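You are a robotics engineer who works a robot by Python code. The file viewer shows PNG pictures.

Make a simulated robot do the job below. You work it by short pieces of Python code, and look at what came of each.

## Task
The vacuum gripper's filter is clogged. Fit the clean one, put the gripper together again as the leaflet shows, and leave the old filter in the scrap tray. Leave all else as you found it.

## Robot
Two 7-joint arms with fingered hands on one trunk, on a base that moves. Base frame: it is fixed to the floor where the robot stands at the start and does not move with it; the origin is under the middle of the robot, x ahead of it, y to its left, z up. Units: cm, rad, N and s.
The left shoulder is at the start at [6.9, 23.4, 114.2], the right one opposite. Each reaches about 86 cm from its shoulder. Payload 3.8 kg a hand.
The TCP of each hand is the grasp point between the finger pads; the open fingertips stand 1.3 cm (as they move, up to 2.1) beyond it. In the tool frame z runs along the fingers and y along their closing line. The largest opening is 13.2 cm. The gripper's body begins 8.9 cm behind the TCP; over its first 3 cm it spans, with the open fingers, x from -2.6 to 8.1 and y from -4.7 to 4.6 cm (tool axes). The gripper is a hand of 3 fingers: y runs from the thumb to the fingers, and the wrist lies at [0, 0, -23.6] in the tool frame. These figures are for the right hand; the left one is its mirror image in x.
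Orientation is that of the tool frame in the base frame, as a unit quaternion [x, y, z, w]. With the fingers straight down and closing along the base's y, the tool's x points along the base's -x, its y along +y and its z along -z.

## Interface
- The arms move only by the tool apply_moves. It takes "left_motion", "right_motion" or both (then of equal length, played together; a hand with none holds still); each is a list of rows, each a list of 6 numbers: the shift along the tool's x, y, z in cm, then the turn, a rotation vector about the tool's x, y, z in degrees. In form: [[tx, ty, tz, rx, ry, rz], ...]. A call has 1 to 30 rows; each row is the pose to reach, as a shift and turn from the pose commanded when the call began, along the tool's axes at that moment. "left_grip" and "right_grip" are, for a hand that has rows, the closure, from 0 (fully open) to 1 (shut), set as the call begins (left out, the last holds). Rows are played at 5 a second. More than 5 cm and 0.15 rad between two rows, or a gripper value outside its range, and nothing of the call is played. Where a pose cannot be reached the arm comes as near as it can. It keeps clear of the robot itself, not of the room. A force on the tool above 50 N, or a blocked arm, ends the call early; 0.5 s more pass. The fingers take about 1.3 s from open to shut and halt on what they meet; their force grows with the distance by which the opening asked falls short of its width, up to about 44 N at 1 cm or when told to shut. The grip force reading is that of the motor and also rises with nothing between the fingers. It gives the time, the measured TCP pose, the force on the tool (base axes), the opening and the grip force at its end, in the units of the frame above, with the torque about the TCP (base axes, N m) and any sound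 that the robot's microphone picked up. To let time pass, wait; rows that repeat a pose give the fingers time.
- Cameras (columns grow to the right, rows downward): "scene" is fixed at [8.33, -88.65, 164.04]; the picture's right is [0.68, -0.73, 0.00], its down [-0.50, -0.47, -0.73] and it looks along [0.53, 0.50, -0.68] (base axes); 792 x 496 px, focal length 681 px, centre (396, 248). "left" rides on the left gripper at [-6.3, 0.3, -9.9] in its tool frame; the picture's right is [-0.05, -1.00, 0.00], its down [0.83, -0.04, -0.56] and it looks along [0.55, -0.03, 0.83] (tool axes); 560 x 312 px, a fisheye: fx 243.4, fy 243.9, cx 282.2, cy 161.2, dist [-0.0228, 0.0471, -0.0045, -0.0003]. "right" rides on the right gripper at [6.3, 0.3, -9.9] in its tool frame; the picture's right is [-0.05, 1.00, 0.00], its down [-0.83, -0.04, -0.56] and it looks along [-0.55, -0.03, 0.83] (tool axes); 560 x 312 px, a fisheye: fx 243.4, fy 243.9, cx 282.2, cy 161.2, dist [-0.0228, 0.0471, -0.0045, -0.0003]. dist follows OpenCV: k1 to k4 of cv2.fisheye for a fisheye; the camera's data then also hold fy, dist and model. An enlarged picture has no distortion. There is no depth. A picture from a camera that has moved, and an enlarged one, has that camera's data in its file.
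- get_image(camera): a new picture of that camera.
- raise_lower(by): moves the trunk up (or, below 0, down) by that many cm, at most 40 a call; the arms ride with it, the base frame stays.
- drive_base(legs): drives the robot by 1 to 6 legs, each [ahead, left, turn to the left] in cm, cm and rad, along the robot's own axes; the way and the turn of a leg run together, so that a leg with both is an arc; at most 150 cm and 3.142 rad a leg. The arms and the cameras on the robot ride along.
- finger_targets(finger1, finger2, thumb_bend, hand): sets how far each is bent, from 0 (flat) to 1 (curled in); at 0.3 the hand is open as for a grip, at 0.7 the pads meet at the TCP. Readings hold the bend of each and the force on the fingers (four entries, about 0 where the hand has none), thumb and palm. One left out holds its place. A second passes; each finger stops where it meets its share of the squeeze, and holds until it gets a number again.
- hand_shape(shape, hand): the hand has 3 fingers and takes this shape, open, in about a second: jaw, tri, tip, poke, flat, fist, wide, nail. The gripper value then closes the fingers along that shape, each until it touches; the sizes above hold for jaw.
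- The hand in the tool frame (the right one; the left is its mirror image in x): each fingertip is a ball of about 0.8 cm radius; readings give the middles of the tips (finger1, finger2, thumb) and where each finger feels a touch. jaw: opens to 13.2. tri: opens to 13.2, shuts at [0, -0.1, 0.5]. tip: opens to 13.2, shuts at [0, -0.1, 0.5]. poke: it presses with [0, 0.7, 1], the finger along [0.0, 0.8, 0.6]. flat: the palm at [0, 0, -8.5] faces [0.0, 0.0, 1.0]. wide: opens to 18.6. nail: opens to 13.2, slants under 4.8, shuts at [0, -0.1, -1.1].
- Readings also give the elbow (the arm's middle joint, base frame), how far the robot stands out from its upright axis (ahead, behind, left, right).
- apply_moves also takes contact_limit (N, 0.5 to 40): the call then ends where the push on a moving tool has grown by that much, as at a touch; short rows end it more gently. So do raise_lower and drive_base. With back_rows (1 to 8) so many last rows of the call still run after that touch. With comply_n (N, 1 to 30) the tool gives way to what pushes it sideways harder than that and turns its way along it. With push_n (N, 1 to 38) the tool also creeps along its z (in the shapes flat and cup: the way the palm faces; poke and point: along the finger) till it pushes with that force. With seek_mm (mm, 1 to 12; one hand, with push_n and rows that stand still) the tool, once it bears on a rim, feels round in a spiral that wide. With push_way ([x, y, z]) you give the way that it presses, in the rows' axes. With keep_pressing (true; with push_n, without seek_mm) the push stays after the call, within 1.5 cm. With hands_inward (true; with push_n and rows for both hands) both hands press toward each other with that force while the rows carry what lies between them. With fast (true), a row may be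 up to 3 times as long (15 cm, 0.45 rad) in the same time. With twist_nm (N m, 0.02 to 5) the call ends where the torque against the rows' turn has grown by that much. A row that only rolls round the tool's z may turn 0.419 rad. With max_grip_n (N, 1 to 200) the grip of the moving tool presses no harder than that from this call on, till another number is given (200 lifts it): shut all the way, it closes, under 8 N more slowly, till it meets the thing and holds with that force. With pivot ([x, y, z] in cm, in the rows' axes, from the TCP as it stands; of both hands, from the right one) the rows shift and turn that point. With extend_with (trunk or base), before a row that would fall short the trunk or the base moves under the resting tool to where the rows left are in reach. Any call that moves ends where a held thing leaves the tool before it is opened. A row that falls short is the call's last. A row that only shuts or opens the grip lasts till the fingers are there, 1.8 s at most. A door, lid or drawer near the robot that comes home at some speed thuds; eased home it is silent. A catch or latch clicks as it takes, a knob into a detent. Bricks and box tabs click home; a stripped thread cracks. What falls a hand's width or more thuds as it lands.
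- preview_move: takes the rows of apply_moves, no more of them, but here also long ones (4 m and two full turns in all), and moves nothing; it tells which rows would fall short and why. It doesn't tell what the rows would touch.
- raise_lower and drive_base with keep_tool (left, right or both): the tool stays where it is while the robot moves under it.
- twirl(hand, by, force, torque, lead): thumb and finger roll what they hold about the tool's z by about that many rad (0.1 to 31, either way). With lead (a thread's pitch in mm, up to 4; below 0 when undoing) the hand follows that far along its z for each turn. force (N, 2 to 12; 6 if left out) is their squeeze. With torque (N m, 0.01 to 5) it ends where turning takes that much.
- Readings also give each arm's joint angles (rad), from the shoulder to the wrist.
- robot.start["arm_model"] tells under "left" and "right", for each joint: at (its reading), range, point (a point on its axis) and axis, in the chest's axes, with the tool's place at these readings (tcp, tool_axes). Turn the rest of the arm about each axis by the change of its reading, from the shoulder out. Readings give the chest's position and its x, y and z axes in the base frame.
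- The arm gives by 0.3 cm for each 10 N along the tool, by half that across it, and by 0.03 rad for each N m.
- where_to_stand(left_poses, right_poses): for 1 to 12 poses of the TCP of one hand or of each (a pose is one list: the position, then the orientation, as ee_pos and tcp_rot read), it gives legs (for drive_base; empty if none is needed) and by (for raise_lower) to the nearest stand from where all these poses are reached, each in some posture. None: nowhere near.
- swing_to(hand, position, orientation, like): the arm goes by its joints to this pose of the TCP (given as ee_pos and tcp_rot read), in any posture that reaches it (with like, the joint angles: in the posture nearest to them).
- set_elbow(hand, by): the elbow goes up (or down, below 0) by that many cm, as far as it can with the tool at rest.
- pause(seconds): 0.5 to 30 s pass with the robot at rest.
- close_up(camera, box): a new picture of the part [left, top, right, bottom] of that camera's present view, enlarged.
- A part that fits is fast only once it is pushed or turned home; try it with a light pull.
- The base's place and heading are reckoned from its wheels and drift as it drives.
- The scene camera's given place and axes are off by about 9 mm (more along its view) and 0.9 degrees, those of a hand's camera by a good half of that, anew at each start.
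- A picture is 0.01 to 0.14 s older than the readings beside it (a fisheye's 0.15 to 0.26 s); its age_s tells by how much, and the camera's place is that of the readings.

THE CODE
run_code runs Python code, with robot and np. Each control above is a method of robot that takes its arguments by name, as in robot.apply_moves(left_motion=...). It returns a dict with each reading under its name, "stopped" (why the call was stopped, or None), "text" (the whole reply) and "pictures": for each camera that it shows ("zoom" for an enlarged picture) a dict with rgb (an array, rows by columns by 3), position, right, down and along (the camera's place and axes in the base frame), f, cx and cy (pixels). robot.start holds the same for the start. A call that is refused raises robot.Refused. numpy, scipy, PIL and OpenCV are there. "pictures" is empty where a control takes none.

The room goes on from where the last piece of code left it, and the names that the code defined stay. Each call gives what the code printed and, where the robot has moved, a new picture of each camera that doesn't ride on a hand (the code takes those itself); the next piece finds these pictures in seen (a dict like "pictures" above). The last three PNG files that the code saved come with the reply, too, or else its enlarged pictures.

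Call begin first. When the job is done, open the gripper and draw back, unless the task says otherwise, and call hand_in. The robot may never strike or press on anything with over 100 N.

Request:
begin()

```text
The code runs in /workdir/runs/start0.
time: 0.0
left_ee_pos: [50.53, -3.51, 98.77]
left_tcp_rot: [0.0, 1.0, 0.0, -0.001]
left_ft_force: [-0.2, -0.2, -0.2]
left_moment: [0.03, -0.02, 0.0]
left_opening: 13.22
left_grip_force: 0.1
left_shape: jaw
left_bend: [0.3, 0.3, 0.3]
left_finger forces: [0.0, 0.1, 0.0, 0.1, 0.1, 0.0]
left_fingertips: [[-1.17, 7.36, 0.49], [1.18, 7.35, 0.5], [0.02, -7.45, 0.43]]
left_joint angles: [2.063, 0.555, -1.316, 1.358, -1.388, 1.621, -0.312]
left_elbow: [38.81, 23.69, 120.14]
right_ee_pos: [29.53, -42.85, 114.28]
right_tcp_rot: [0.001, 1.0, 0.0, 0.0]
right_ft_force: [-0.1, -0.3, 0.0]
right_moment: [-0.01, -0.01, 0.01]
right_opening: 13.19
right_grip_force: 0.0
right_shape: jaw
right_bend: [0.3, 0.3, 0.3]
right_finger forces: [0.0, 0.0, 0.0, 0.1, 0.0, 0.0]
right_fingertips: [[1.28, 7.42, 0.43], [-1.18, 7.43, 0.49], [0.03, -7.5, 0.42]]
right_joint angles: [2.248, 0.206, 1.265, 2.025, 1.012, 1.97, -0.37]
right_elbow: [36.83, -16.71, 124.83]
trunk travel left (down, up): [-42.5, 5.7]
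robot x, y, heading: [0.16, 0.09, -0.002]
stands out: [59.3, 28.0, 31.4, 51.4]
chest position: [2.23, -0.03, 112.69]
chest axes: [[0.9395, 0.0, -0.3425], [0.0, 1.0, 0.0], [0.3425, 0.0, 0.9395]]
at 0 s; pictures: scene
```

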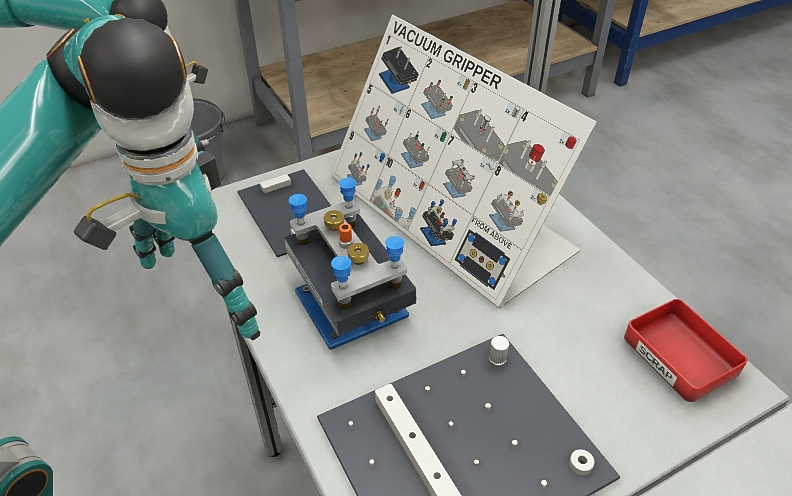

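```python
from PIL import Image
import json
def save(p,name):
    Image.fromarray(p['rgb']).save(name)
r=robot.close_up(camera='scene',box=[330,10,600,180]); save(r['pictures']['zoom'],'a.png'); print(r['text'])
r=robot.close_up(camera='scene',box=[330,140,600,310]); save(r['pictures']['zoom'],'b.png')
r=robot.close_up(camera='scene',box=[230,160,470,360]); save(r['pictures']['zoom'],'c.png')
print(robot.start.keys()); print(robot.start['arm_model'])
```

```text
2.92 times; it has an f, cx and cy of its own
dict_keys(['stopped', 'text', 'time', 'left_ee_pos', 'left_tcp_rot', 'left_ft_force', 'left_moment', 'left_opening', 'left_grip_force', 'left_shape', 'left_bend', 'left_finger forces', 'left_fingertips', 'left_joint angles', 'left_elbow', 'right_ee_pos', 'right_tcp_rot', 'right_ft_force', 'right_moment', 'right_opening', 'right_grip_force', 'right_shape', 'right_bend', 'right_finger forces', 'right_fingertips', 'right_joint angles', 'right_elbow', 'trunk travel left (down, up)', 'robot x, y, heading', 'stands out', 'chest position', 'chest axes', 'pictures', 'arm_model'])
{'left': {'at': [2.0635, 0.55449, -1.31528, 1.35804, -1.38719, 1.62054, -0.31259], 'range': [[-1.15192, 2.96706], [-0.40143, 2.56563], [-2.56563, 2.56563], [0.03491, 2.51327], [-2.86234, 2.86234], [-2.00713, 2.00713], [-3.00197, 3.00197]], 'point': [[2.0, 17.39, 0.0], [3.8, 23.4, 2.87], [12.04, 24.42, 7.82], [31.57, 23.85, 19.51], [36.57, 15.73, 22.42], [42.1, -3.49, 25.51], [43.98, -3.49, 20.35]], 'axis': [[0.0, -0.9553, -0.2955], [-0.473, -0.2604, 0.8417], [-0.8527, -0.1052, -0.5118], [0.5138, 0.0093, -0.8579], [-0.2729, 0.9498, -0.1531], [0.8935, 0.3092, 0.3256], [-0.3426, 0.0006, 0.9395]], 'slides': [False, False, False, False, False, False, False], 'tcp': [50.19, -3.5, 3.31], 'tool_axes': [[-0.9395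, -0.0018, -0.3426], [-0.0015, 1.0, -0.0012], [0.3426, -0.0006, -0.9395]]}, 'right': {'at': [2.24833, 0.20682, 1.26589, 2.02458, 1.01212, 1.97048, -0.37071], 'range': [[-1.15192, 2.96706], [-0.40143, 2.56563], [-2.56563, 2.56563], [0.03491, 2.51327], [-2.86234, 2.86234], [-2.00713, 2.00713], [-3.00197, 3.00197]], 'point': [[2.0, -17.39, 0.0], [3.59, -23.31, 3.17], [11.09, -20.67, 8.67], [28.25, -16.93, 23.16], [25.9, -25.44, 27.79], [16.85, -42.81, 32.88], [18.74, -42.82, 27.71]], 'axis': [[0.0, -0.9553, 0.2955], [0.6269, -0.2302, -0.7443], [0.7757, 0.2734, 0.5688], [0.6197, -0.5, -0.6049], [-0.447, -0.8584, 0.2516], [0.8755, -0.3621, 0.32], [0.3431, -0.0007, -0.9393]], 'slides': [False, False, False, False, False, False, False], 'tcp': [24.96, -42.83, 10.68], 'tool_axes': [[-0.9393, -0.0002, -0.3431], [0.0, 1.0, -0.0007], [0.3431, -0.0007, -0.9393]]}}
at 0 s; pictures: a.png, b.png, c.png
```

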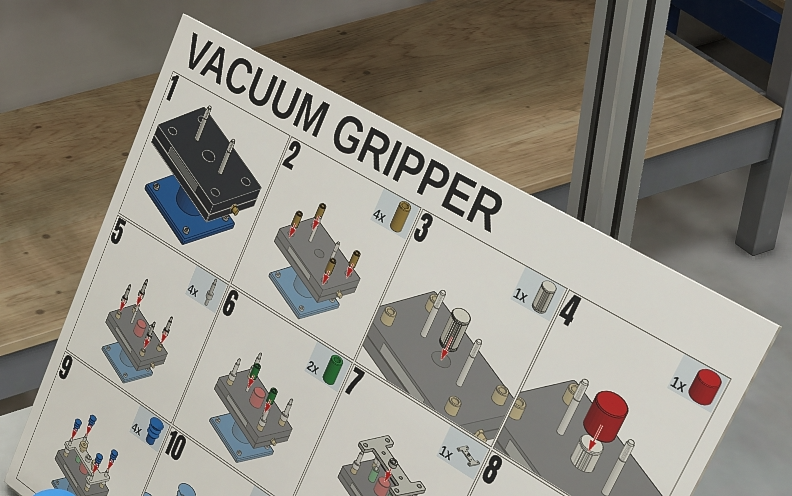

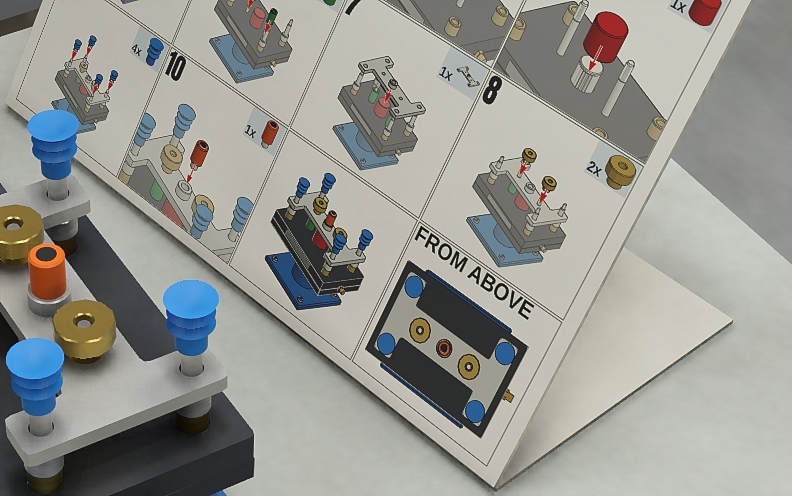

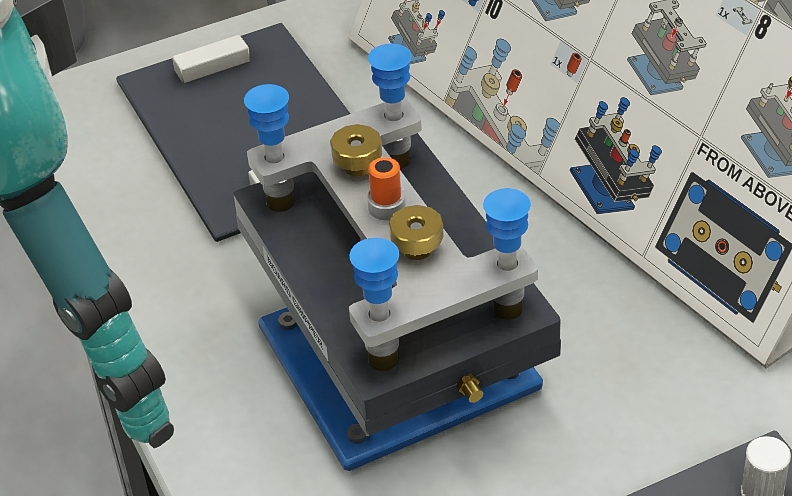

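```python
def zoom(cam,box,name=None):
    r=robot.close_up(camera=cam,box=box); p=r['pictures']['zoom']
    if name: save(p,name)
    return p
def grid(ps,name,cols=2):
    ims=[p['rgb'] if isinstance(p,dict) else p for p in ps]
    h=max(i.shape[0] for i in ims); w=max(i.shape[1] for i in ims)
    rows=(len(ims)+cols-1)//cols
    G=np.zeros((h*rows,w*cols,3),np.uint8)
    for k,i in enumerate(ims):
        G[(k//cols)*h:(k//cols)*h+i.shape[0],(k%cols)*w:(k%cols)*w+i.shape[1]]=i
    Image.fromarray(G).save(name)
ps=[zoom('scene',b) for b in ([365,35,497,118],[445,85,577,168],[345,90,477,173],[430,150,562,233])]
grid(ps,'a.png')
ps=[zoom('scene',b) for b in ([330,135,462,218],[400,190,532,273],[430,215,562,298],[290,320,640,496])]
grid(ps,'b.png')
ps=[robot.get_image(camera=c)['pictures'][c] for c in ('left','right')]
grid(ps,'c.png')
for p in ps: print({k:v for k,v in p.items() if k!='rgb'})
```

```text
{'position': array([ 56.78,  -3.16, 108.63]), 'right': array([ 5.310e-02, -9.986e-01,  2.000e-04]), 'down': array([-0.8305, -0.044 ,  0.5553]), 'along': array([-0.5545, -0.0297, -0.8316]), 'f': 243.4, 'cx': 282.2, 'cy': 161.2, 'fy': 243.9, 'dist': array([-0.0228,  0.0471, -0.0045, -0.0003]), 'model': 'fisheye', 'age_s': 0.235}
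{'position': array([ 23.11, -42.51, 124.28]), 'right': array([ 0.0519,  0.9987, -0.0022]), 'down': array([ 0.8304, -0.0419,  0.5556]), 'along': array([ 0.5547, -0.0307, -0.8315]), 'f': 243.4, 'cx': 282.2, 'cy': 161.2, 'fy': 243.9, 'dist': array([-0.0228,  0.0471, -0.0045, -0.0003]), 'model': 'fisheye', 'age_s': 0.167}
at 0 s; pictures: a.png, b.png, c.png
```

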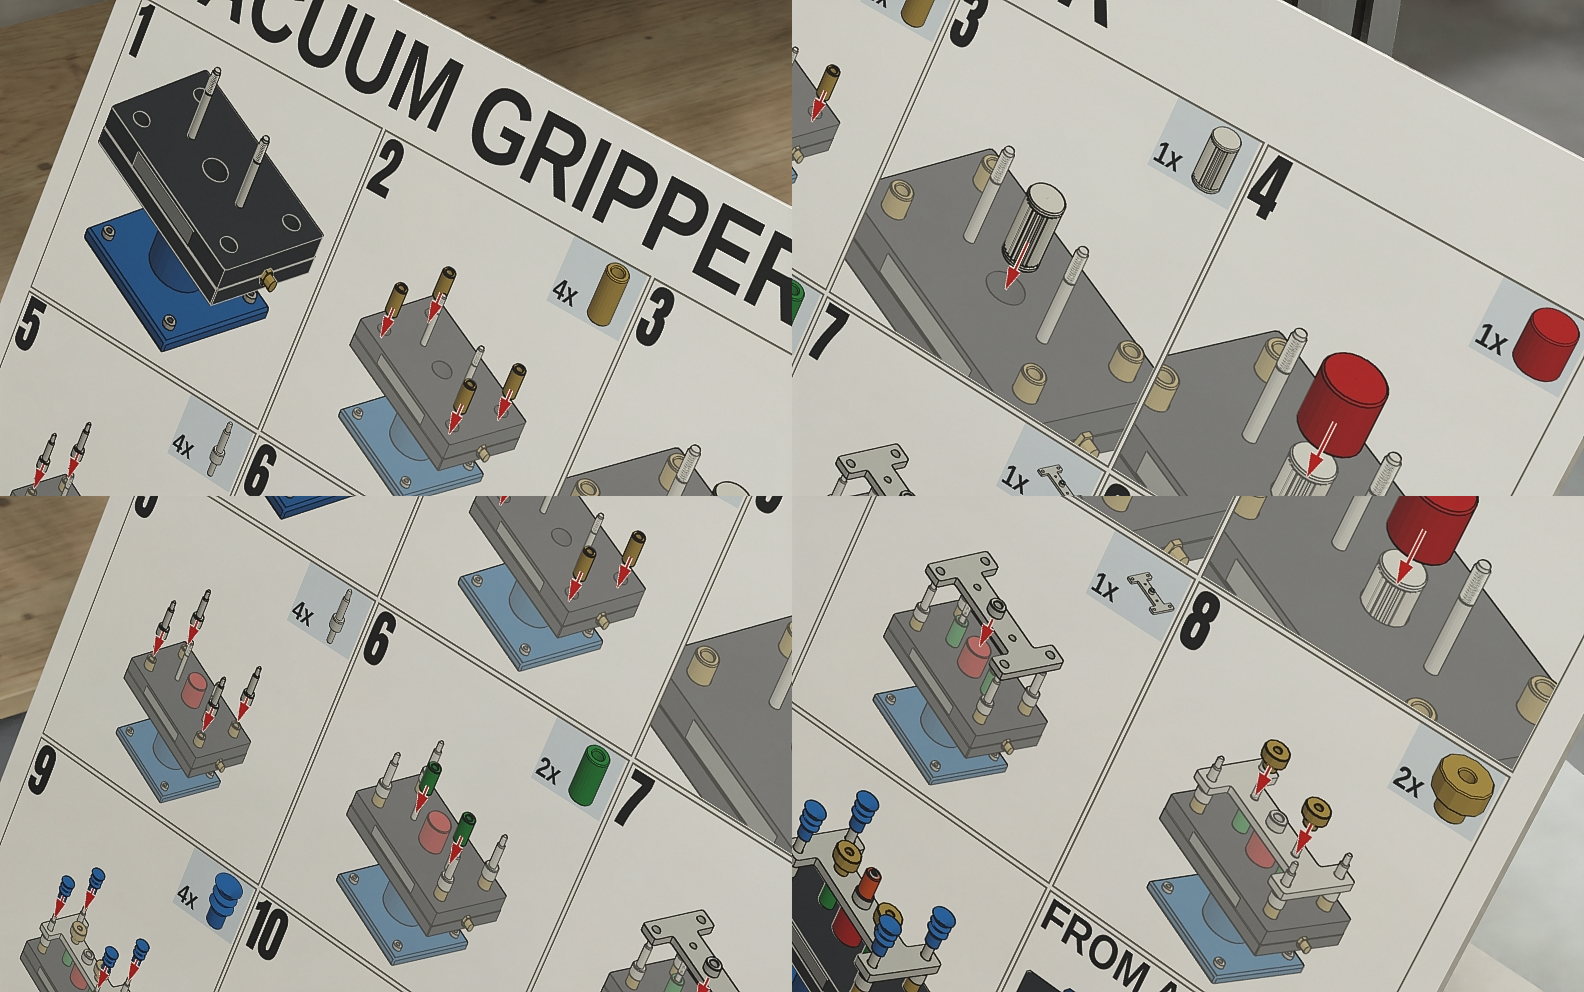

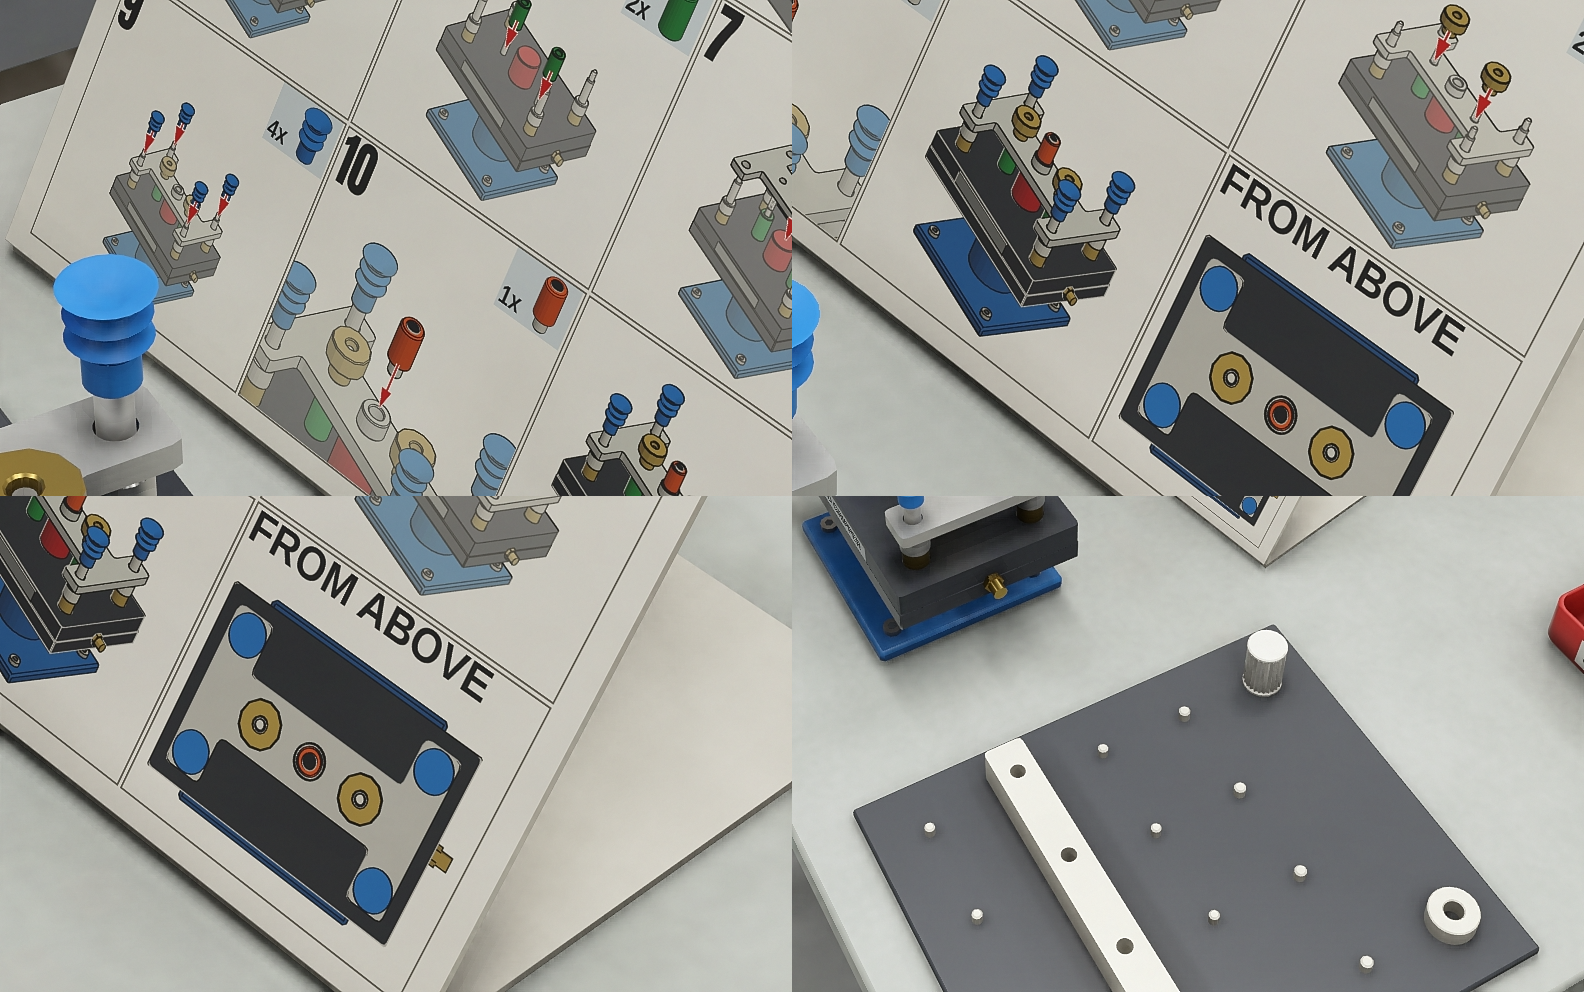

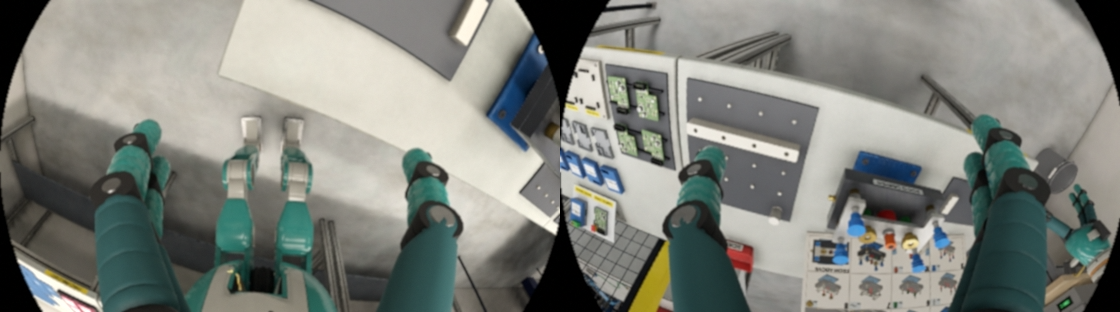

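```python
import cv2
from scipy.spatial.transform import Rotation as R
def ray(p,u,v):
    if p.get('model')=='fisheye':
        K=np.array([[p['f'],0,p['cx']],[0,p['fy'],p['cy']],[0,0,1.]])
        x,y=cv2.fisheye.undistortPoints(np.array([[[u,v]]],float),K,np.array(p['dist'],float))[0,0]
    else:
        x=(u-p['cx'])/p['f']; y=(v-p['cy'])/p.get('fy',p['f'])
    d=x*np.array(p['right'])+y*np.array(p['down'])+np.array(p['along'])
    return np.array(p['position'],float),d/np.linalg.norm(d)
def onz(p,u,v,z):
    o,d=ray(p,u,v); return o+d*(z-o[2])/d[2]
def proj(p,X):
    X=np.array(X,float)-p['position']; c=np.array([X@p['right'],X@p['down'],X@p['along']])
    if p.get('model')=='fisheye':
        K=np.array([[p['f'],0,p['cx']],[0,p['fy'],p['cy']],[0,0,1.]])
        return cv2.fisheye.distortPoints(np.array([[c[:2]/c[2]]]),K,np.array(p['dist'],float))[0,0]
    return np.array([p['cx']+p['f']*c[0]/c[2],p['cy']+p.get('fy',p['f'])*c[1]/c[2]])
def tri(obs):
    A=np.zeros((3,3));b=np.zeros(3);rs=[]
    for p,u,v in obs:
        o,d=ray(p,u,v);M=np.eye(3)-np.outer(d,d);A+=M;b+=M@o;rs.append((o,M))
    X=np.linalg.solve(A,b)
    return X,[round(float(np.linalg.norm(M@(X-o))),3) for o,M in rs]
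np.set_printoptions(precision=3,suppress=True,linewidth=160)
zr1=zoom('right',[250,140,420,290],'a.png')
zr2=zoom('right',[100,60,290,290],'b.png')
zs=zoom('scene',[230,160,470,360])
print({k:v for k,v in zr1.items() if k!='rgb'},zr1['rgb'].shape)
print({k:v for k,v in zs.items() if k!='rgb'},zs['rgb'].shape)
zl=zoom('left',[300,0,560,200],'c.png')
```

```text
{'position': array([ 23.11, -42.51, 124.28]), 'right': array([ 0.052,  0.999, -0.002]), 'down': array([ 0.83 , -0.042,  0.556]), 'along': array([ 0.555, -0.031, -0.832]), 'f': 650.9, 'cx': 95.8, 'cy': 95.3, 'age_s': 0.167} (560, 560, 3)
{'position': array([  8.33, -88.65, 164.04]), 'right': array([ 0.681, -0.732,  0.   ]), 'down': array([-0.5  , -0.466, -0.73 ]), 'along': array([ 0.534,  0.497, -0.684]), 'f': 1689.8, 'cx': 510.1, 'cy': 218.2, 'age_s': 0.101} (496, 792, 3)
at 0 s; pictures: a.png, b.png, c.png
```

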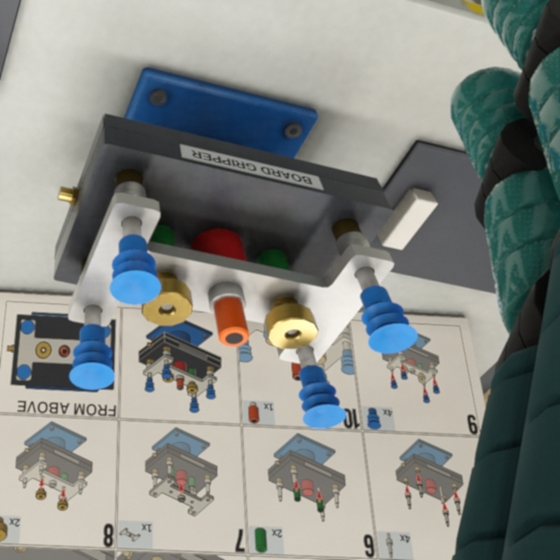

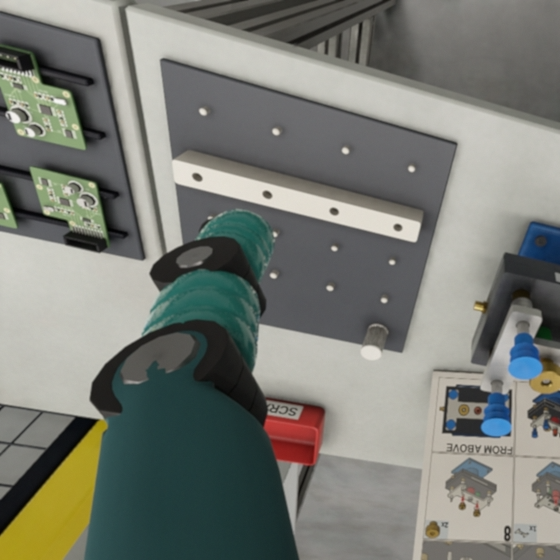

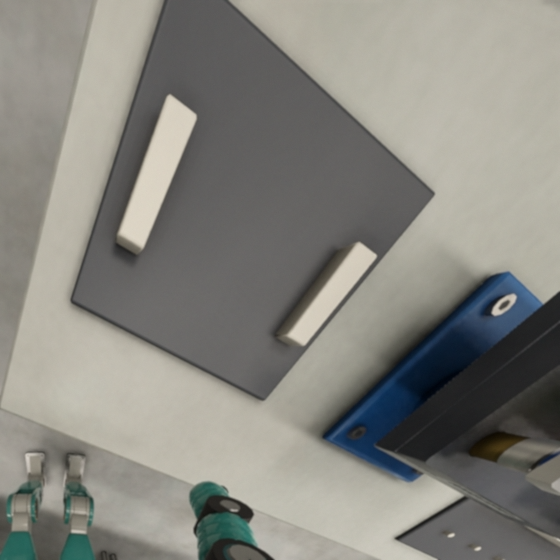

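```python
pts={'cupNL':((266,98),(392,338)),'cupFL':((389,57),(324,414)),'cupFR':((506,203),(91,375)),'cupNR':((374,255),(134,287)),
'sens':((384,165),(233,338)),'nutL':((355,142),(292,326)),'nutR':((416,225),(166,307)),'bodyNR':((365,402),(105,116)),'boltNR':((356,433),(158,97)),'boltNL':((287,319),(293,131))}
for k,(a,b) in pts.items(): print(k,*tri([(zs,*a),(zr1,*b)]))
sc=robot.start['pictures']['scene']
for k,a,b in [('filter',(499,343),(372,351)),('matNL',(318,415),(456,143)),('matFL',(501,334),(402,351)),('peg1',(351,423),(411,168)),('hole1',(389,398),(398,227))]:
    print(k,*tri([(sc,*a),(zr2,*b)]))
```

```text
cupNL [ 52.91  -28.609 103.766] [0.481, 0.481]
cupFL [ 60.338 -30.873 103.531] [0.58, 0.58]
cupFR [ 55.714 -44.269 103.619] [0.516, 0.516]
cupNR [ 48.399 -41.875 103.659] [0.365, 0.365]
sens [ 54.334 -36.456 102.517] [0.491, 0.491]
nutL [ 55.618 -32.68  101.033] [0.596, 0.596]
nutR [ 53.103 -40.053 101.251] [0.425, 0.425]
bodyNR [ 45.461 -42.979  94.75 ] [1.027, 1.027]
boltNR [ 47.817 -39.629  88.34 ] [0.328, 0.328]
boltNL [ 50.846 -30.369  88.77 ] [0.379, 0.379]
filter [ 60.815 -58.857  90.486] [0.573, 0.573]
matNL [ 37.631 -47.17   87.27 ] [0.38, 0.38]
matFL [ 64.752 -56.722  87.102] [0.615, 0.615]
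peg1 [ 39.553 -51.45   87.799] [0.337, 0.337]
hole1 [ 44.801 -53.252  89.456] [0.35, 0.35]
at 0 s; pictures: none, as the robot has not moved
```

```python
import time
S={'r':robot.start}
def upd(r):
    S['r']=r; return r
def pose(h='right'):
    r=S['r']; return np.array(r[h+'_ee_pos'],float),R.from_quat(r[h+'_tcp_rot'])
def st(h='right',r=None):
    r=r or S['r']
    q=R.from_quat(r[h+'_tcp_rot']); M=q.as_matrix()
    yaw=np.degrees(np.arctan2(-M[0,1],M[1,1]))
    print(f"t={r['time']} {h} pos",r[h+'_ee_pos'],'yaw %.1f'%yaw,'zax',M[:,2].round(3),'F',r[h+'_ft_force'],'M',r[h+'_moment'],'open',r[h+'_opening'],'gf',r[h+'_grip_force'],'ff',r[h+'_finger forces'],'tips',r[h+'_fingertips'],'STOP' if r['stopped'] else '',r['stopped'] or '')
def still(h='right',n=1,**kw):
    return upd(robot.apply_moves(**{h+'_motion':[[0]*6]*n},**kw))
def grip(g,h='right',n=1,**kw):
    return still(h,n,**{h+'_grip':g},**kw)
def img(c): 
    return robot.get_image(camera=c)['pictures'][c]
ims=[]
for sh in ('tri','tip','nail'):
    r=upd(robot.hand_shape(shape=sh,hand='right')); print(sh)
    for g in (0,0.3,0.5,0.6,0.7,0.8,0.9,1.0):
        r=grip(g); print(g,r['right_opening'],r['right_fingertips'],r['right_bend'])
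        if g==0.7: ims+= [img('right'),zoom('scene',[60,150,300,350])]
print(r['text'])
grid(ims,'a.png')
```

```text
tri
0 13.19 [[1.28, 7.42, 0.43], [-1.18, 7.43, 0.49], [0.03, -7.5, 0.42]] [0.3, 0.3, 0.3]
0.3 8.83 [[1.18, 5.24, 0.52], [-1.21, 5.24, 0.59], [-0.06, -5.49, 0.4]] [0.43, 0.43, 0.43]
0.5 6.49 [[1.21, 3.96, 0.46], [-1.17, 3.97, 0.53], [0.02, -4.18, 0.37]] [0.5, 0.5, 0.5]
0.6 5.22 [[1.25, 3.41, 0.45], [-1.21, 3.39, 0.49], [-0.01, -3.54, 0.47]] [0.54, 0.54, 0.54]
0.7 3.62 [[1.15, 2.49, 0.54], [-1.16, 2.43, 0.54], [0.04, -2.61, 0.35]] [0.6, 0.6, 0.59]
0.8 2.68 [[1.26, 2.05, 0.52], [-1.15, 2.03, 0.52], [0.01, -2.11, 0.4]] [0.62, 0.62, 0.62]
0.9 1.21 [[1.17, 1.23, 0.49], [-1.2, 1.23, 0.53], [-0.02, -1.3, 0.31]] [0.68, 0.68, 0.66]
1.0 0.0 [[1.22, 0.2, 0.3], [-1.25, 0.19, 0.29], [-0.05, -0.1, 0.16]] [0.73, 0.73, 0.72]
tip
0 13.12 [[1.21, 7.4, 0.44], [-1.22, 7.34, 0.51], [0.0, -7.59, 0.35]] [0.3, 0.3, 0.31]
0.3 8.7 [[1.22, 5.12, 0.58], [-1.25, 5.09, 0.62], [0.04, -5.32, 0.47]] [0.44, 0.44, 0.44]
0.5 6.67 [[1.25, 4.03, 0.45], [-1.19, 3.96, 0.46], [-0.07, -4.3, 0.41]] [0.5, 0.5, 0.49]
0.6 5.22 [[1.19, 3.4, 0.51], [-1.29, 3.45, 0.5], [-0.01, -3.52, 0.39]] [0.55, 0.55, 0.54]
0.7 3.77 [[1.19, 2.63, 0.53], [-1.16, 2.64, 0.45], [0.08, -2.65, 0.31]] [0.59, 0.59, 0.59]
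0.8 2.6 [[1.12, 2.11, 0.52], [-1.22, 2.01, 0.44], [0.05, -2.07, 0.25]] [0.63, 0.63, 0.62]
0.9 1.37 [[1.27, 1.42, 0.42], [-1.19, 1.39, 0.53], [0.02, -1.49, 0.42]] [0.66, 0.66, 0.66]
1.0 0.0 [[1.24, 0.22, 0.33], [-1.18, 0.2, 0.45], [0.07, -0.35, 0.23]] [0.72, 0.72, 0.7]
nail
0 13.13 [[1.17, 7.38, 0.48], [-1.26, 7.43, 0.51], [-0.05, -7.57, 0.37]] [0.3, 0.3, 0.3]
0.3 8.77 [[1.19, 5.32, 0.58], [-1.25, 5.35, 0.61], [-0.04, -5.55, 0.46]] [0.43, 0.43, 0.44]
0.5 6.63 [[1.17, 2.99, 0.1], [-1.11, 2.98, 0.05], [-0.01, -2.71, 0.03]] [0.58, 0.58, 0.54]
0.6 5.22 [[1.18, 3.41, -0.78], [-1.21, 3.44, -0.85], [-0.07, -3.41, -0.87]] [0.57, 0.57, 0.42]
0.7 4.01 [[1.16, 2.86, -1.02], [-1.17, 2.72, -1.02], [0.0, -2.87, -1.19]] [0.62, 0.62, 0.46]
0.8 2.53 [[1.13, 2.02, -1.1], [-1.19, 2.02, -1.08], [-0.02, -2.05, -1.31]] [0.68, 0.68, 0.51]
0.9 0.96 [[1.18, 1.11, -1.26], [-1.16, 1.06, -1.25], [0.01, -1.12, -1.41]] [0.74, 0.74, 0.9]
1.0 0.0 [[1.19, 0.19, -1.36], [-1.22, 0.2, -1.27], [-0.12, -0.23, -1.56]] [0.78, 0.78, 0.9]
time: 28.5
left_ee_pos: [50.53, -3.51, 98.77]
left_tcp_rot: [0.0, 1.0, 0.0, -0.001]
left_ft_force: [-0.5, -0.1, 0.1]
left_mean force: [-0.08, -0.12, 0.12]
left_moment: [0.02, -0.01, -0.01]
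left_opening: 13.22
left_grip_force: 0.1
left_shape: jaw
left_bend: [0.3, 0.3, 0.3]
left_finger forces: [0.1, 0.1, 0.1, 0.1, 0.0, 0.0]
left_fingertips: [[-1.17, 7.36, 0.49], [1.18, 7.35, 0.5], [0.02, -7.45, 0.43]]
left_joint angles: [2.063, 0.555, -1.316, 1.358, -1.388, 1.621, -0.312]
left_elbow: [38.81, 23.69, 120.14]
right_ee_pos: [29.53, -42.85, 114.28]
right_tcp_rot: [0.001, 1.0, 0.0, 0.0]
right_ft_force: [-0.5, 0.4, 0.1]
right_mean force: [0.08, 0.0, -0.06]
right_moment: [-0.02, -0.04, 0.01]
right_opening: 0.0
right_grip_force: 43.7
right_shape: nail
right_bend: [0.78, 0.78, 0.9]
right_finger forces: [0.0, 0.0, 0.0, 0.0, 0.0, 0.1]
right_fingertips: [[1.19, 0.19, -1.36], [-1.22, 0.2, -1.27], [-0.12, -0.23, -1.56]]
right_joint angles: [2.248, 0.206, 1.265, 2.025, 1.012, 1.97, -0.37]
right_elbow: [36.83, -16.71, 124.83]
right joints allow a turn about the tool's z of: [3.316, -3.142]
trunk travel left (down, up): [-42.5, 5.7]
robot x, y, heading: [0.16, 0.09, -0.002]
stands out: [59.3, 28.0, 31.4, 49.0]
chest position: [2.23, -0.03, 112.69]
chest axes: [[0.9395, 0.0, -0.3425], [0.0, 1.0, 0.0], [0.3425, 0.0, 0.9395]]
at 29 s; pictures: scene, a.png
```

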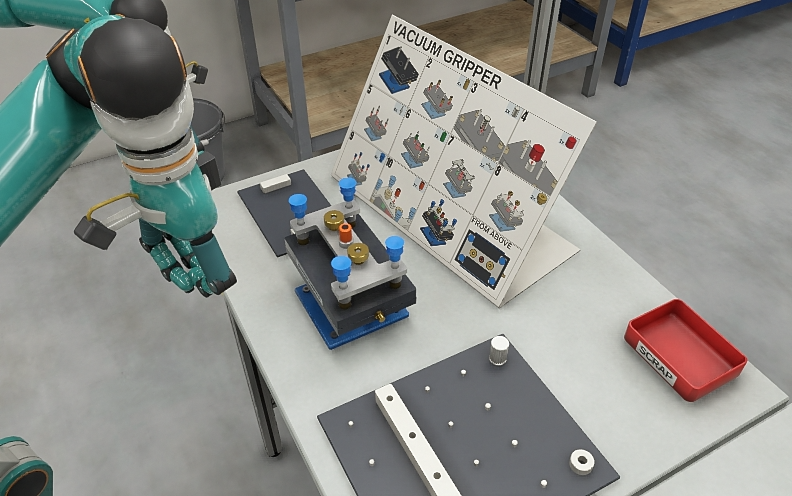

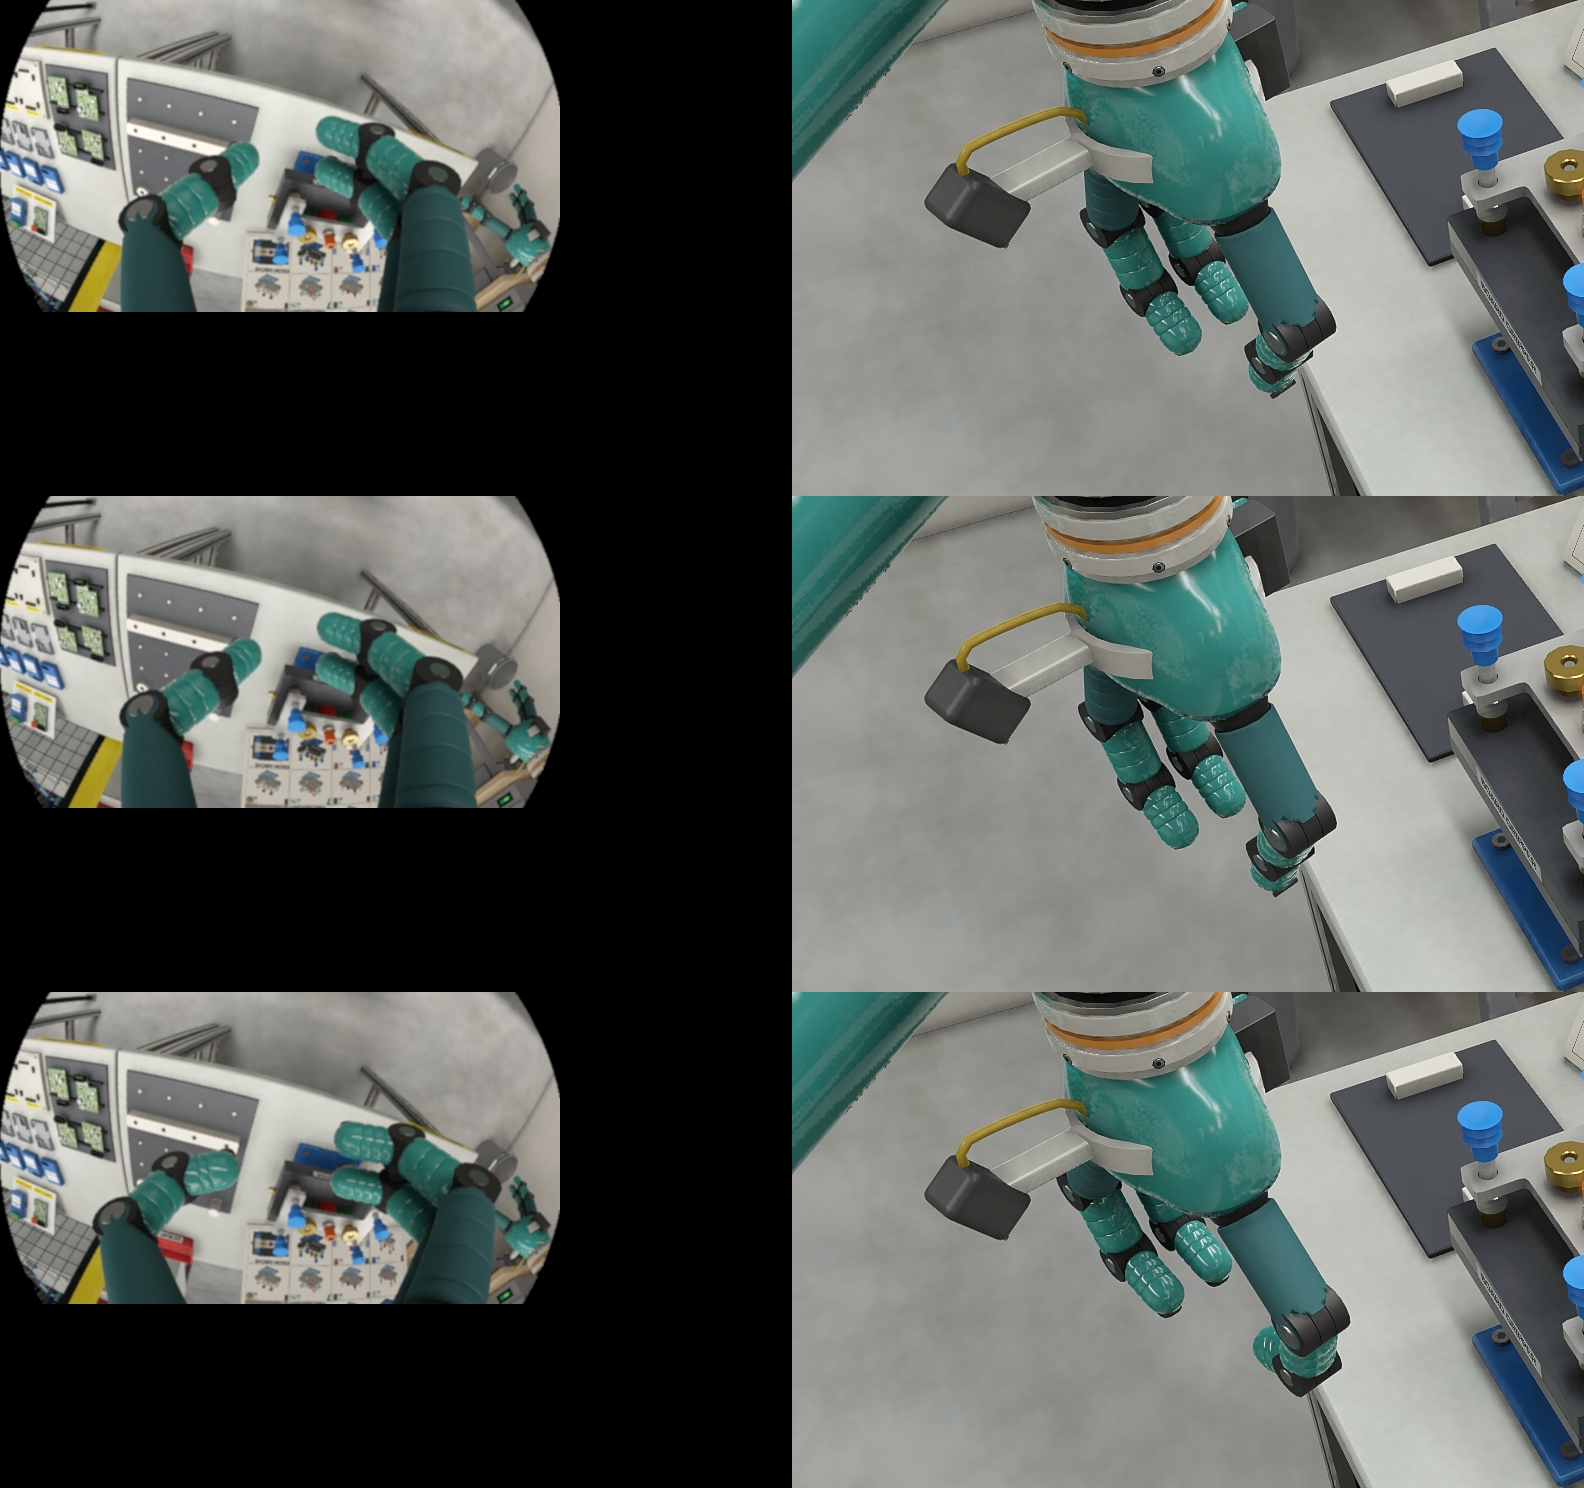

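```python
upd(robot.hand_shape(shape='tip',hand='right'))
RD=R.from_quat([0,1,0,0])
def down(yaw=0,pitch=0,roll=0):
    # yaw about base z; pitch about the yawed y ; roll about the yawed x (deg)
    return R.from_euler('z',yaw,degrees=True)*R.from_euler('y',pitch,degrees=True)*R.from_euler('x',roll,degrees=True)*RD
def mkrows(h,P,Q=None,step=2.5,astep=0.11,ease=True):
    p,q=pose(h)
    d=q.inv().apply(np.array(P,float)-p)
    rv=np.zeros(3) if Q is None else (q.inv()*Q).as_rotvec()
    n=int(max(1,np.ceil(np.linalg.norm(d)/step),np.ceil(np.linalg.norm(rv)/astep)))
    return d,rv,n
def goto(P,Q=None,h='right',step=2.5,astep=0.11,fix=0,quiet=True,**kw):
    for it in range(6):
        d,rv,n=mkrows(h,P,Q,step,astep)
        m=min(n,30)
        rows=[list(map(float,np.r_[d*k/n,np.degrees(rv)*k/n])) for k in range(1,m+1)]
        r=upd(robot.apply_moves(**{h+'_motion':rows},**kw))
        if r['stopped']:
            print('STOPPED',r['stopped']); st(h); return r
        if m==n: break
    for i in range(fix):
        d,rv,n=mkrows(h,P,Q,step,astep)
        if np.linalg.norm(d)<0.025 and np.linalg.norm(rv)<0.003: break
        if np.linalg.norm(d)>1: break
        r=upd(robot.apply_moves(**{h+'_motion':[list(map(float,np.r_[d,np.degrees(rv)]))]}))
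    e=np.linalg.norm(pose(h)[0]-np.array(P))
    if e>0.5: print('OFF by',e, [l for l in r['text'].split('\n') if 'short' in l])
    if not quiet: st(h)
    return r
def prev(P,Q=None,h='right'):
    d,rv,n=mkrows(h,P,Q,5,0.15); n=min(n,30)
    rows=[list(map(float,np.r_[d*k/n,np.degrees(rv)*k/n])) for k in range(1,n+1)]
    return robot.preview_move(**{h+'_motion':rows})['text']
for k,uv in dict(lfBR=(498,305),lfBL=(333,179),footR=(580,251),trayA=(625,338),trayB=(688,402),tblNL=(210,192),tblFR=(790,402),ring=(581,463),mat2a=(238,192),mat2b=(303,169),mat2c=(278,257)).items():
    print(k,onz(sc,*uv,87))
# leaflet top corners: assume the top edge lies straight behind the bottom edge
BR=onz(sc,498,305,87);BL=onz(sc,333,179,87);e=(BL-BR)/np.linalg.norm(BL-BR)
for B,uv in ((BR,(596,122)),(BL,(391,14))):
    o,d=ray(sc,*uv); t=((B-o)@e)/(d@e); print('top',o+t*d)
for P,Q in [([54,-36,112],down(0)),([54,-36,112],down(-18)),([54,-36,112],down(72)),([54,-36,112],down(-108)),([50,-65,100],down(0)),([72,-80,100],down(0))]:
    print(prev(P,Q))
```

```text
lfBR [ 69.834 -52.59   87.   ]
lfBL [ 74.304 -11.325  87.   ]
footR [ 88.657 -55.298  87.   ]
trayA [ 77.191 -69.93   87.   ]
trayB [ 73.077 -81.559  87.   ]
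tblNL [56.462  2.179 87.   ]
tblFR [ 82.333 -91.51   87.   ]
ring [ 55.655 -75.887  87.   ]
mat2a [59.92  -1.538 87.   ]
mat2b [72.571 -4.917 87.   ]
mat2c [ 53.876 -20.     87.   ]
top [ 85.484 -54.285 112.847]
top [ 88.563 -12.869 114.507]
every row is in reach
right fingertips at the last pose, as now bent (base frame): [[52.7, -28.6, 111.5], [55.1, -28.6, 111.5], [53.9, -43.1, 111.5]]
every row is in reach
right fingertips at the last pose, as now bent (base frame): [[55.0, -28.6, 111.5], [57.3, -29.3, 111.5], [51.7, -42.8, 111.5]]
every row is in reach
right fingertips at the last pose, as now bent (base frame): [[46.6, -34.8, 111.5], [47.3, -32.5, 111.5], [60.7, -38.1, 111.5]]
every row is in reach
right fingertips at the last pose, as now bent (base frame): [[61.2, -37.0, 111.5], [60.5, -39.3, 111.5], [47.0, -33.7, 111.5]]
every row is in reach
right fingertips at the last pose, as now bent (base frame): [[48.7, -57.6, 99.5], [51.1, -57.6, 99.5], [50.0, -72.1, 99.5]]
right hand would fall short: row 7, 8, 9, 10, 11, 12 (row 7: the arm is stretched; short by 2.6 cm and 0.0 rad; no clear posture reaches the last pose from here; it does with the base 21.2 cm ahead and -21.2 to the left; with extend_with the robot looks for a place from which the rows are in reach)
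right fingertips at the last pose, as now bent (base frame): [[70.8, -72.6, 99.6], [73.2, -72.6, 99.6], [72.0, -87.1, 99.6]]
at 32 s; pictures: scene
```

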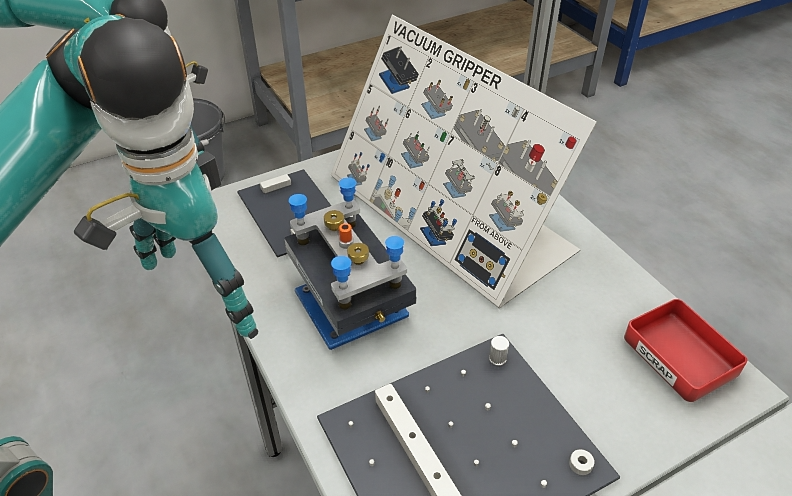

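```python
goto([46,-62,110],down(-19),fix=1,quiet=False)
goto([46,-62,104],down(-19),fix=2,quiet=False)
p=img('right'); z=zoom('right',[140,10,430,300]); grid([p,z],'a.png')
print(S['r']['text'])
```

```text
t=35.0 right pos [46.02, -61.97, 110.12] yaw -19.2 zax [ 0.  0. -1.] F [0.7, -0.1, -0.1] M [0.02, -0.01, -0.03] open 13.15 gf 0.1 ff [0.0, 0.1, 0.0, 0.0, 0.1, 0.0] tips [[1.21, 7.42, 0.5], [-1.17, 7.43, 0.37], [-0.04, -7.45, 0.36]]  
t=37.0 right pos [45.94, -61.92, 103.81] yaw -19.0 zax [ 0.002 -0.002 -1.   ] F [1.0, -0.4, 1.1] M [0.01, 0.0, -0.03] open 13.15 gf 0.1 ff [0.0, 0.0, 0.0, 0.0, 0.0, 0.0] tips [[1.21, 7.42, 0.5], [-1.17, 7.43, 0.37], [-0.04, -7.45, 0.36]]  
time: 37.0
left_ee_pos: [50.53, -3.5, 98.77]
left_tcp_rot: [0.0, 1.0, 0.0, -0.001]
left_ft_force: [-0.1, -0.3, 0.0]
left_moment: [-0.02, 0.0, 0.02]
left_opening: 13.22
left_grip_force: 0.0
left_shape: jaw
left_bend: [0.3, 0.3, 0.3]
left_finger forces: [0.0, 0.1, 0.0, 0.0, 0.0, 0.1]
left_fingertips: [[-1.17, 7.36, 0.49], [1.18, 7.35, 0.5], [0.02, -7.45, 0.43]]
left_joint angles: [2.044, 0.546, -1.318, 1.351, -1.393, 1.614, -0.319]
left_elbow: [38.61, 23.67, 120.52]
right_ee_pos: [45.94, -61.92, 103.81]
right_tcp_rot: [0.165, 0.986, -0.001, 0.001]
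right_ft_force: [1.0, -0.4, 1.1]
right_moment: [0.01, 0.0, -0.03]
right_opening: 13.15
right_grip_force: 0.1
right_shape: tip
right_bend: [0.3, 0.3, 0.3]
right_finger forces: [0.0, 0.0, 0.0, 0.0, 0.0, 0.0]
right_fingertips: [[1.21, 7.42, 0.5], [-1.17, 7.43, 0.37], [-0.04, -7.45, 0.36]]
right_joint angles: [2.103, 0.707, 1.785, 1.063, 1.325, 1.684, 0.576]
right_elbow: [35.97, -34.2, 123.58]
right joints allow a turn about the tool's z of: [2.443, -3.665]
trunk travel left (down, up): [-42.9, 5.2]
robot x, y, heading: [0.16, 0.09, -0.002]
stands out: [59.3, 28.0, 31.4, 70.4]
chest position: [2.14, -0.04, 113.28]
chest axes: [[0.9438, 0.0, -0.3304], [0.0, 1.0, -0.0001], [0.3304, 0.0001, 0.9438]]
at 37 s; pictures: scene, a.png
```

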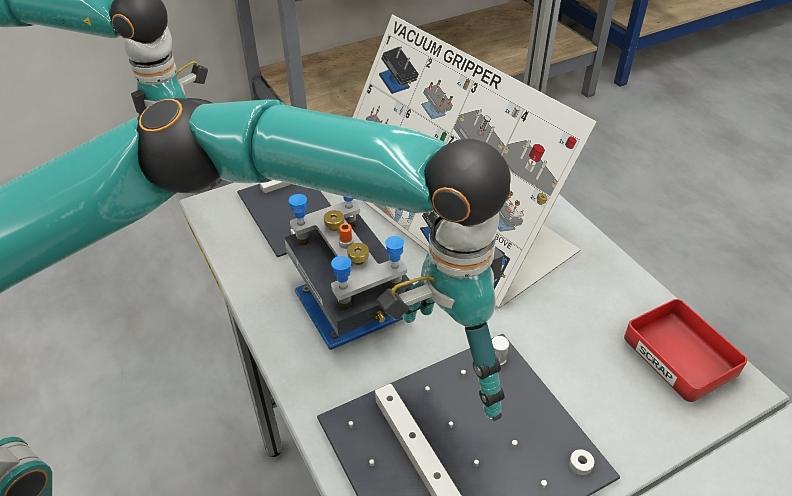

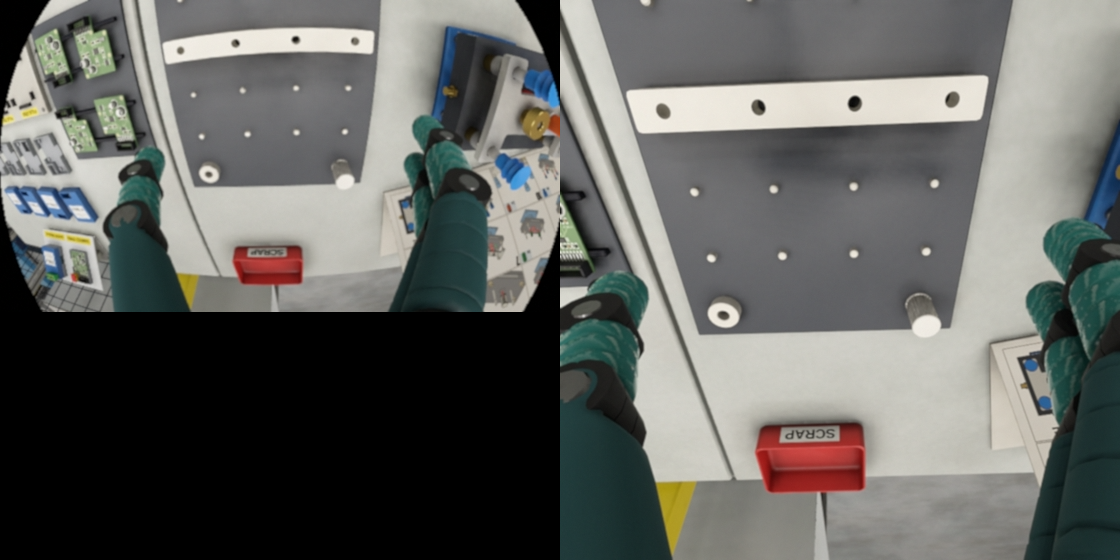

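```python
pegs={}
for k,uv in zip(['B0','B1','B2','B3','C0','C1','C2','C3'],[(934,183),(853,186),(773,188),(694,191),(926,251),(854,253),(782,255),(711,258)]):
    pegs[k]=onz(z,uv[0]-560,uv[1],87.8)
for k,uv in zip(['A0','A1','A2','A3'],[(411,168),(345,150),(276,131),(203,111)]):
    pegs[k]=onz(zr2,*uv,87.8)
for k in pegs: print(k,pegs[k])
def zoomat(cam,X,half=None,full=None,cm=None):
    full=full or img(cam); u,v=proj(full,X); H,W=full['rgb'].shape[:2]
    if half is None: half=26 if cam!='scene' else 42
    hw=half if cam!='scene' else half*1.6
    if not(0<u<W and 0<v<H): return None
    l=float(np.clip(u-hw,0,W-2*hw)); t=float(np.clip(v-half,0,H-2*half))
    return zoom(cam,[int(l),int(t),int(l+2*hw),int(t+2*half)])
def findpeg(zp,X,tol=1.2):
    g=zp['rgb'].astype(float).mean(2); g=cv2.GaussianBlur(g,(0,0),1.5)
    uv=proj(zp,X); dist=np.linalg.norm(X-zp['position']); s=zp['f']/dist
    bg=np.median(g); 
    yy,xx=np.mgrid[:g.shape[0],:g.shape[1]]
    near=(xx-uv[0])**2+(yy-uv[1])**2<(tol*s)**2
    if not near.any(): return None
    bg=np.median(g[near]); hi=g[near].max()
    if hi-bg<60: return None
    m=(g>bg+0.62*(hi-bg)).astype(np.uint8)
    n,lab,stt,cen=cv2.connectedComponentsWithStats(m)
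    best=None
    for i in range(1,n):
        a=stt[i,4]/s**2
        if 0.1<a<0.8 and np.linalg.norm(cen[i]-uv)<tol*s and 0.6<stt[i,2]/stt[i,3]<1.7:
            if best is None or np.linalg.norm(cen[i]-uv)<np.linalg.norm(best-uv): best=cen[i]
    return best
OBS=[];dbg=[]
def collect(cam='right'):
    full=img(cam); c=0
    for k,X in pegs.items():
        u,v=proj(full,X)
        if not (60<u<500 and 12<v<300): continue
        zp=zoomat(cam,X,30,full)
        uv=findpeg(zp,X)
        if uv is None: continue
        meta={a:b for a,b in zp.items() if a!='rgb'}
        OBS.append((k,meta,uv,pose(cam),S['r']['time'])); c+=1
        im=zp['rgb'].copy(); cv2.drawMarker(im,tuple(int(round(x)) for x in uv),(255,0,0),0,30,2)
        dbg.append(cv2.resize(im,(140,140)))
    return c
t0=time.time();print(collect(),time.time()-t0)
print(OBS[0])
grid(dbg,'a.png',6)
```

```text
B0 [ 50.069 -55.559  87.8  ]
B1 [ 48.048 -61.153  87.8  ]
B2 [ 45.97  -66.696  87.8  ]
B3 [ 43.97  -72.247  87.8  ]
C0 [ 55.314 -57.418  87.8  ]
C1 [ 53.267 -62.978  87.8  ]
C2 [ 51.207 -68.575  87.8  ]
C3 [ 49.244 -74.185  87.8  ]
A0 [ 39.185 -51.429  87.8  ]
A1 [ 37.167 -57.002  87.8  ]
A2 [ 35.143 -62.544  87.8  ]
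A3 [ 33.116 -68.121  87.8  ]
8 8.900561332702637
('B0', {'position': array([ 40.17, -59.6 , 113.83]), 'right': array([0.374, 0.927, 0.001]), 'down': array([ 0.768, -0.31 ,  0.561]), 'along': array([ 0.52 , -0.209, -0.828]), 'f': 1869.7, 'cx': -277.7, 'cy': 905.9, 'age_s': 0.169}, array([262.547, 312.593]), (array([ 45.94, -61.92, 103.81]), Rotation.from_matrix(array([[-0.946,  0.326,  0.002],
                            [ 0.326,  0.946, -0.002],
                            [-0.002, -0.002, -1.   ]]))), 37.0)
at 37 s; pictures: a.png
```

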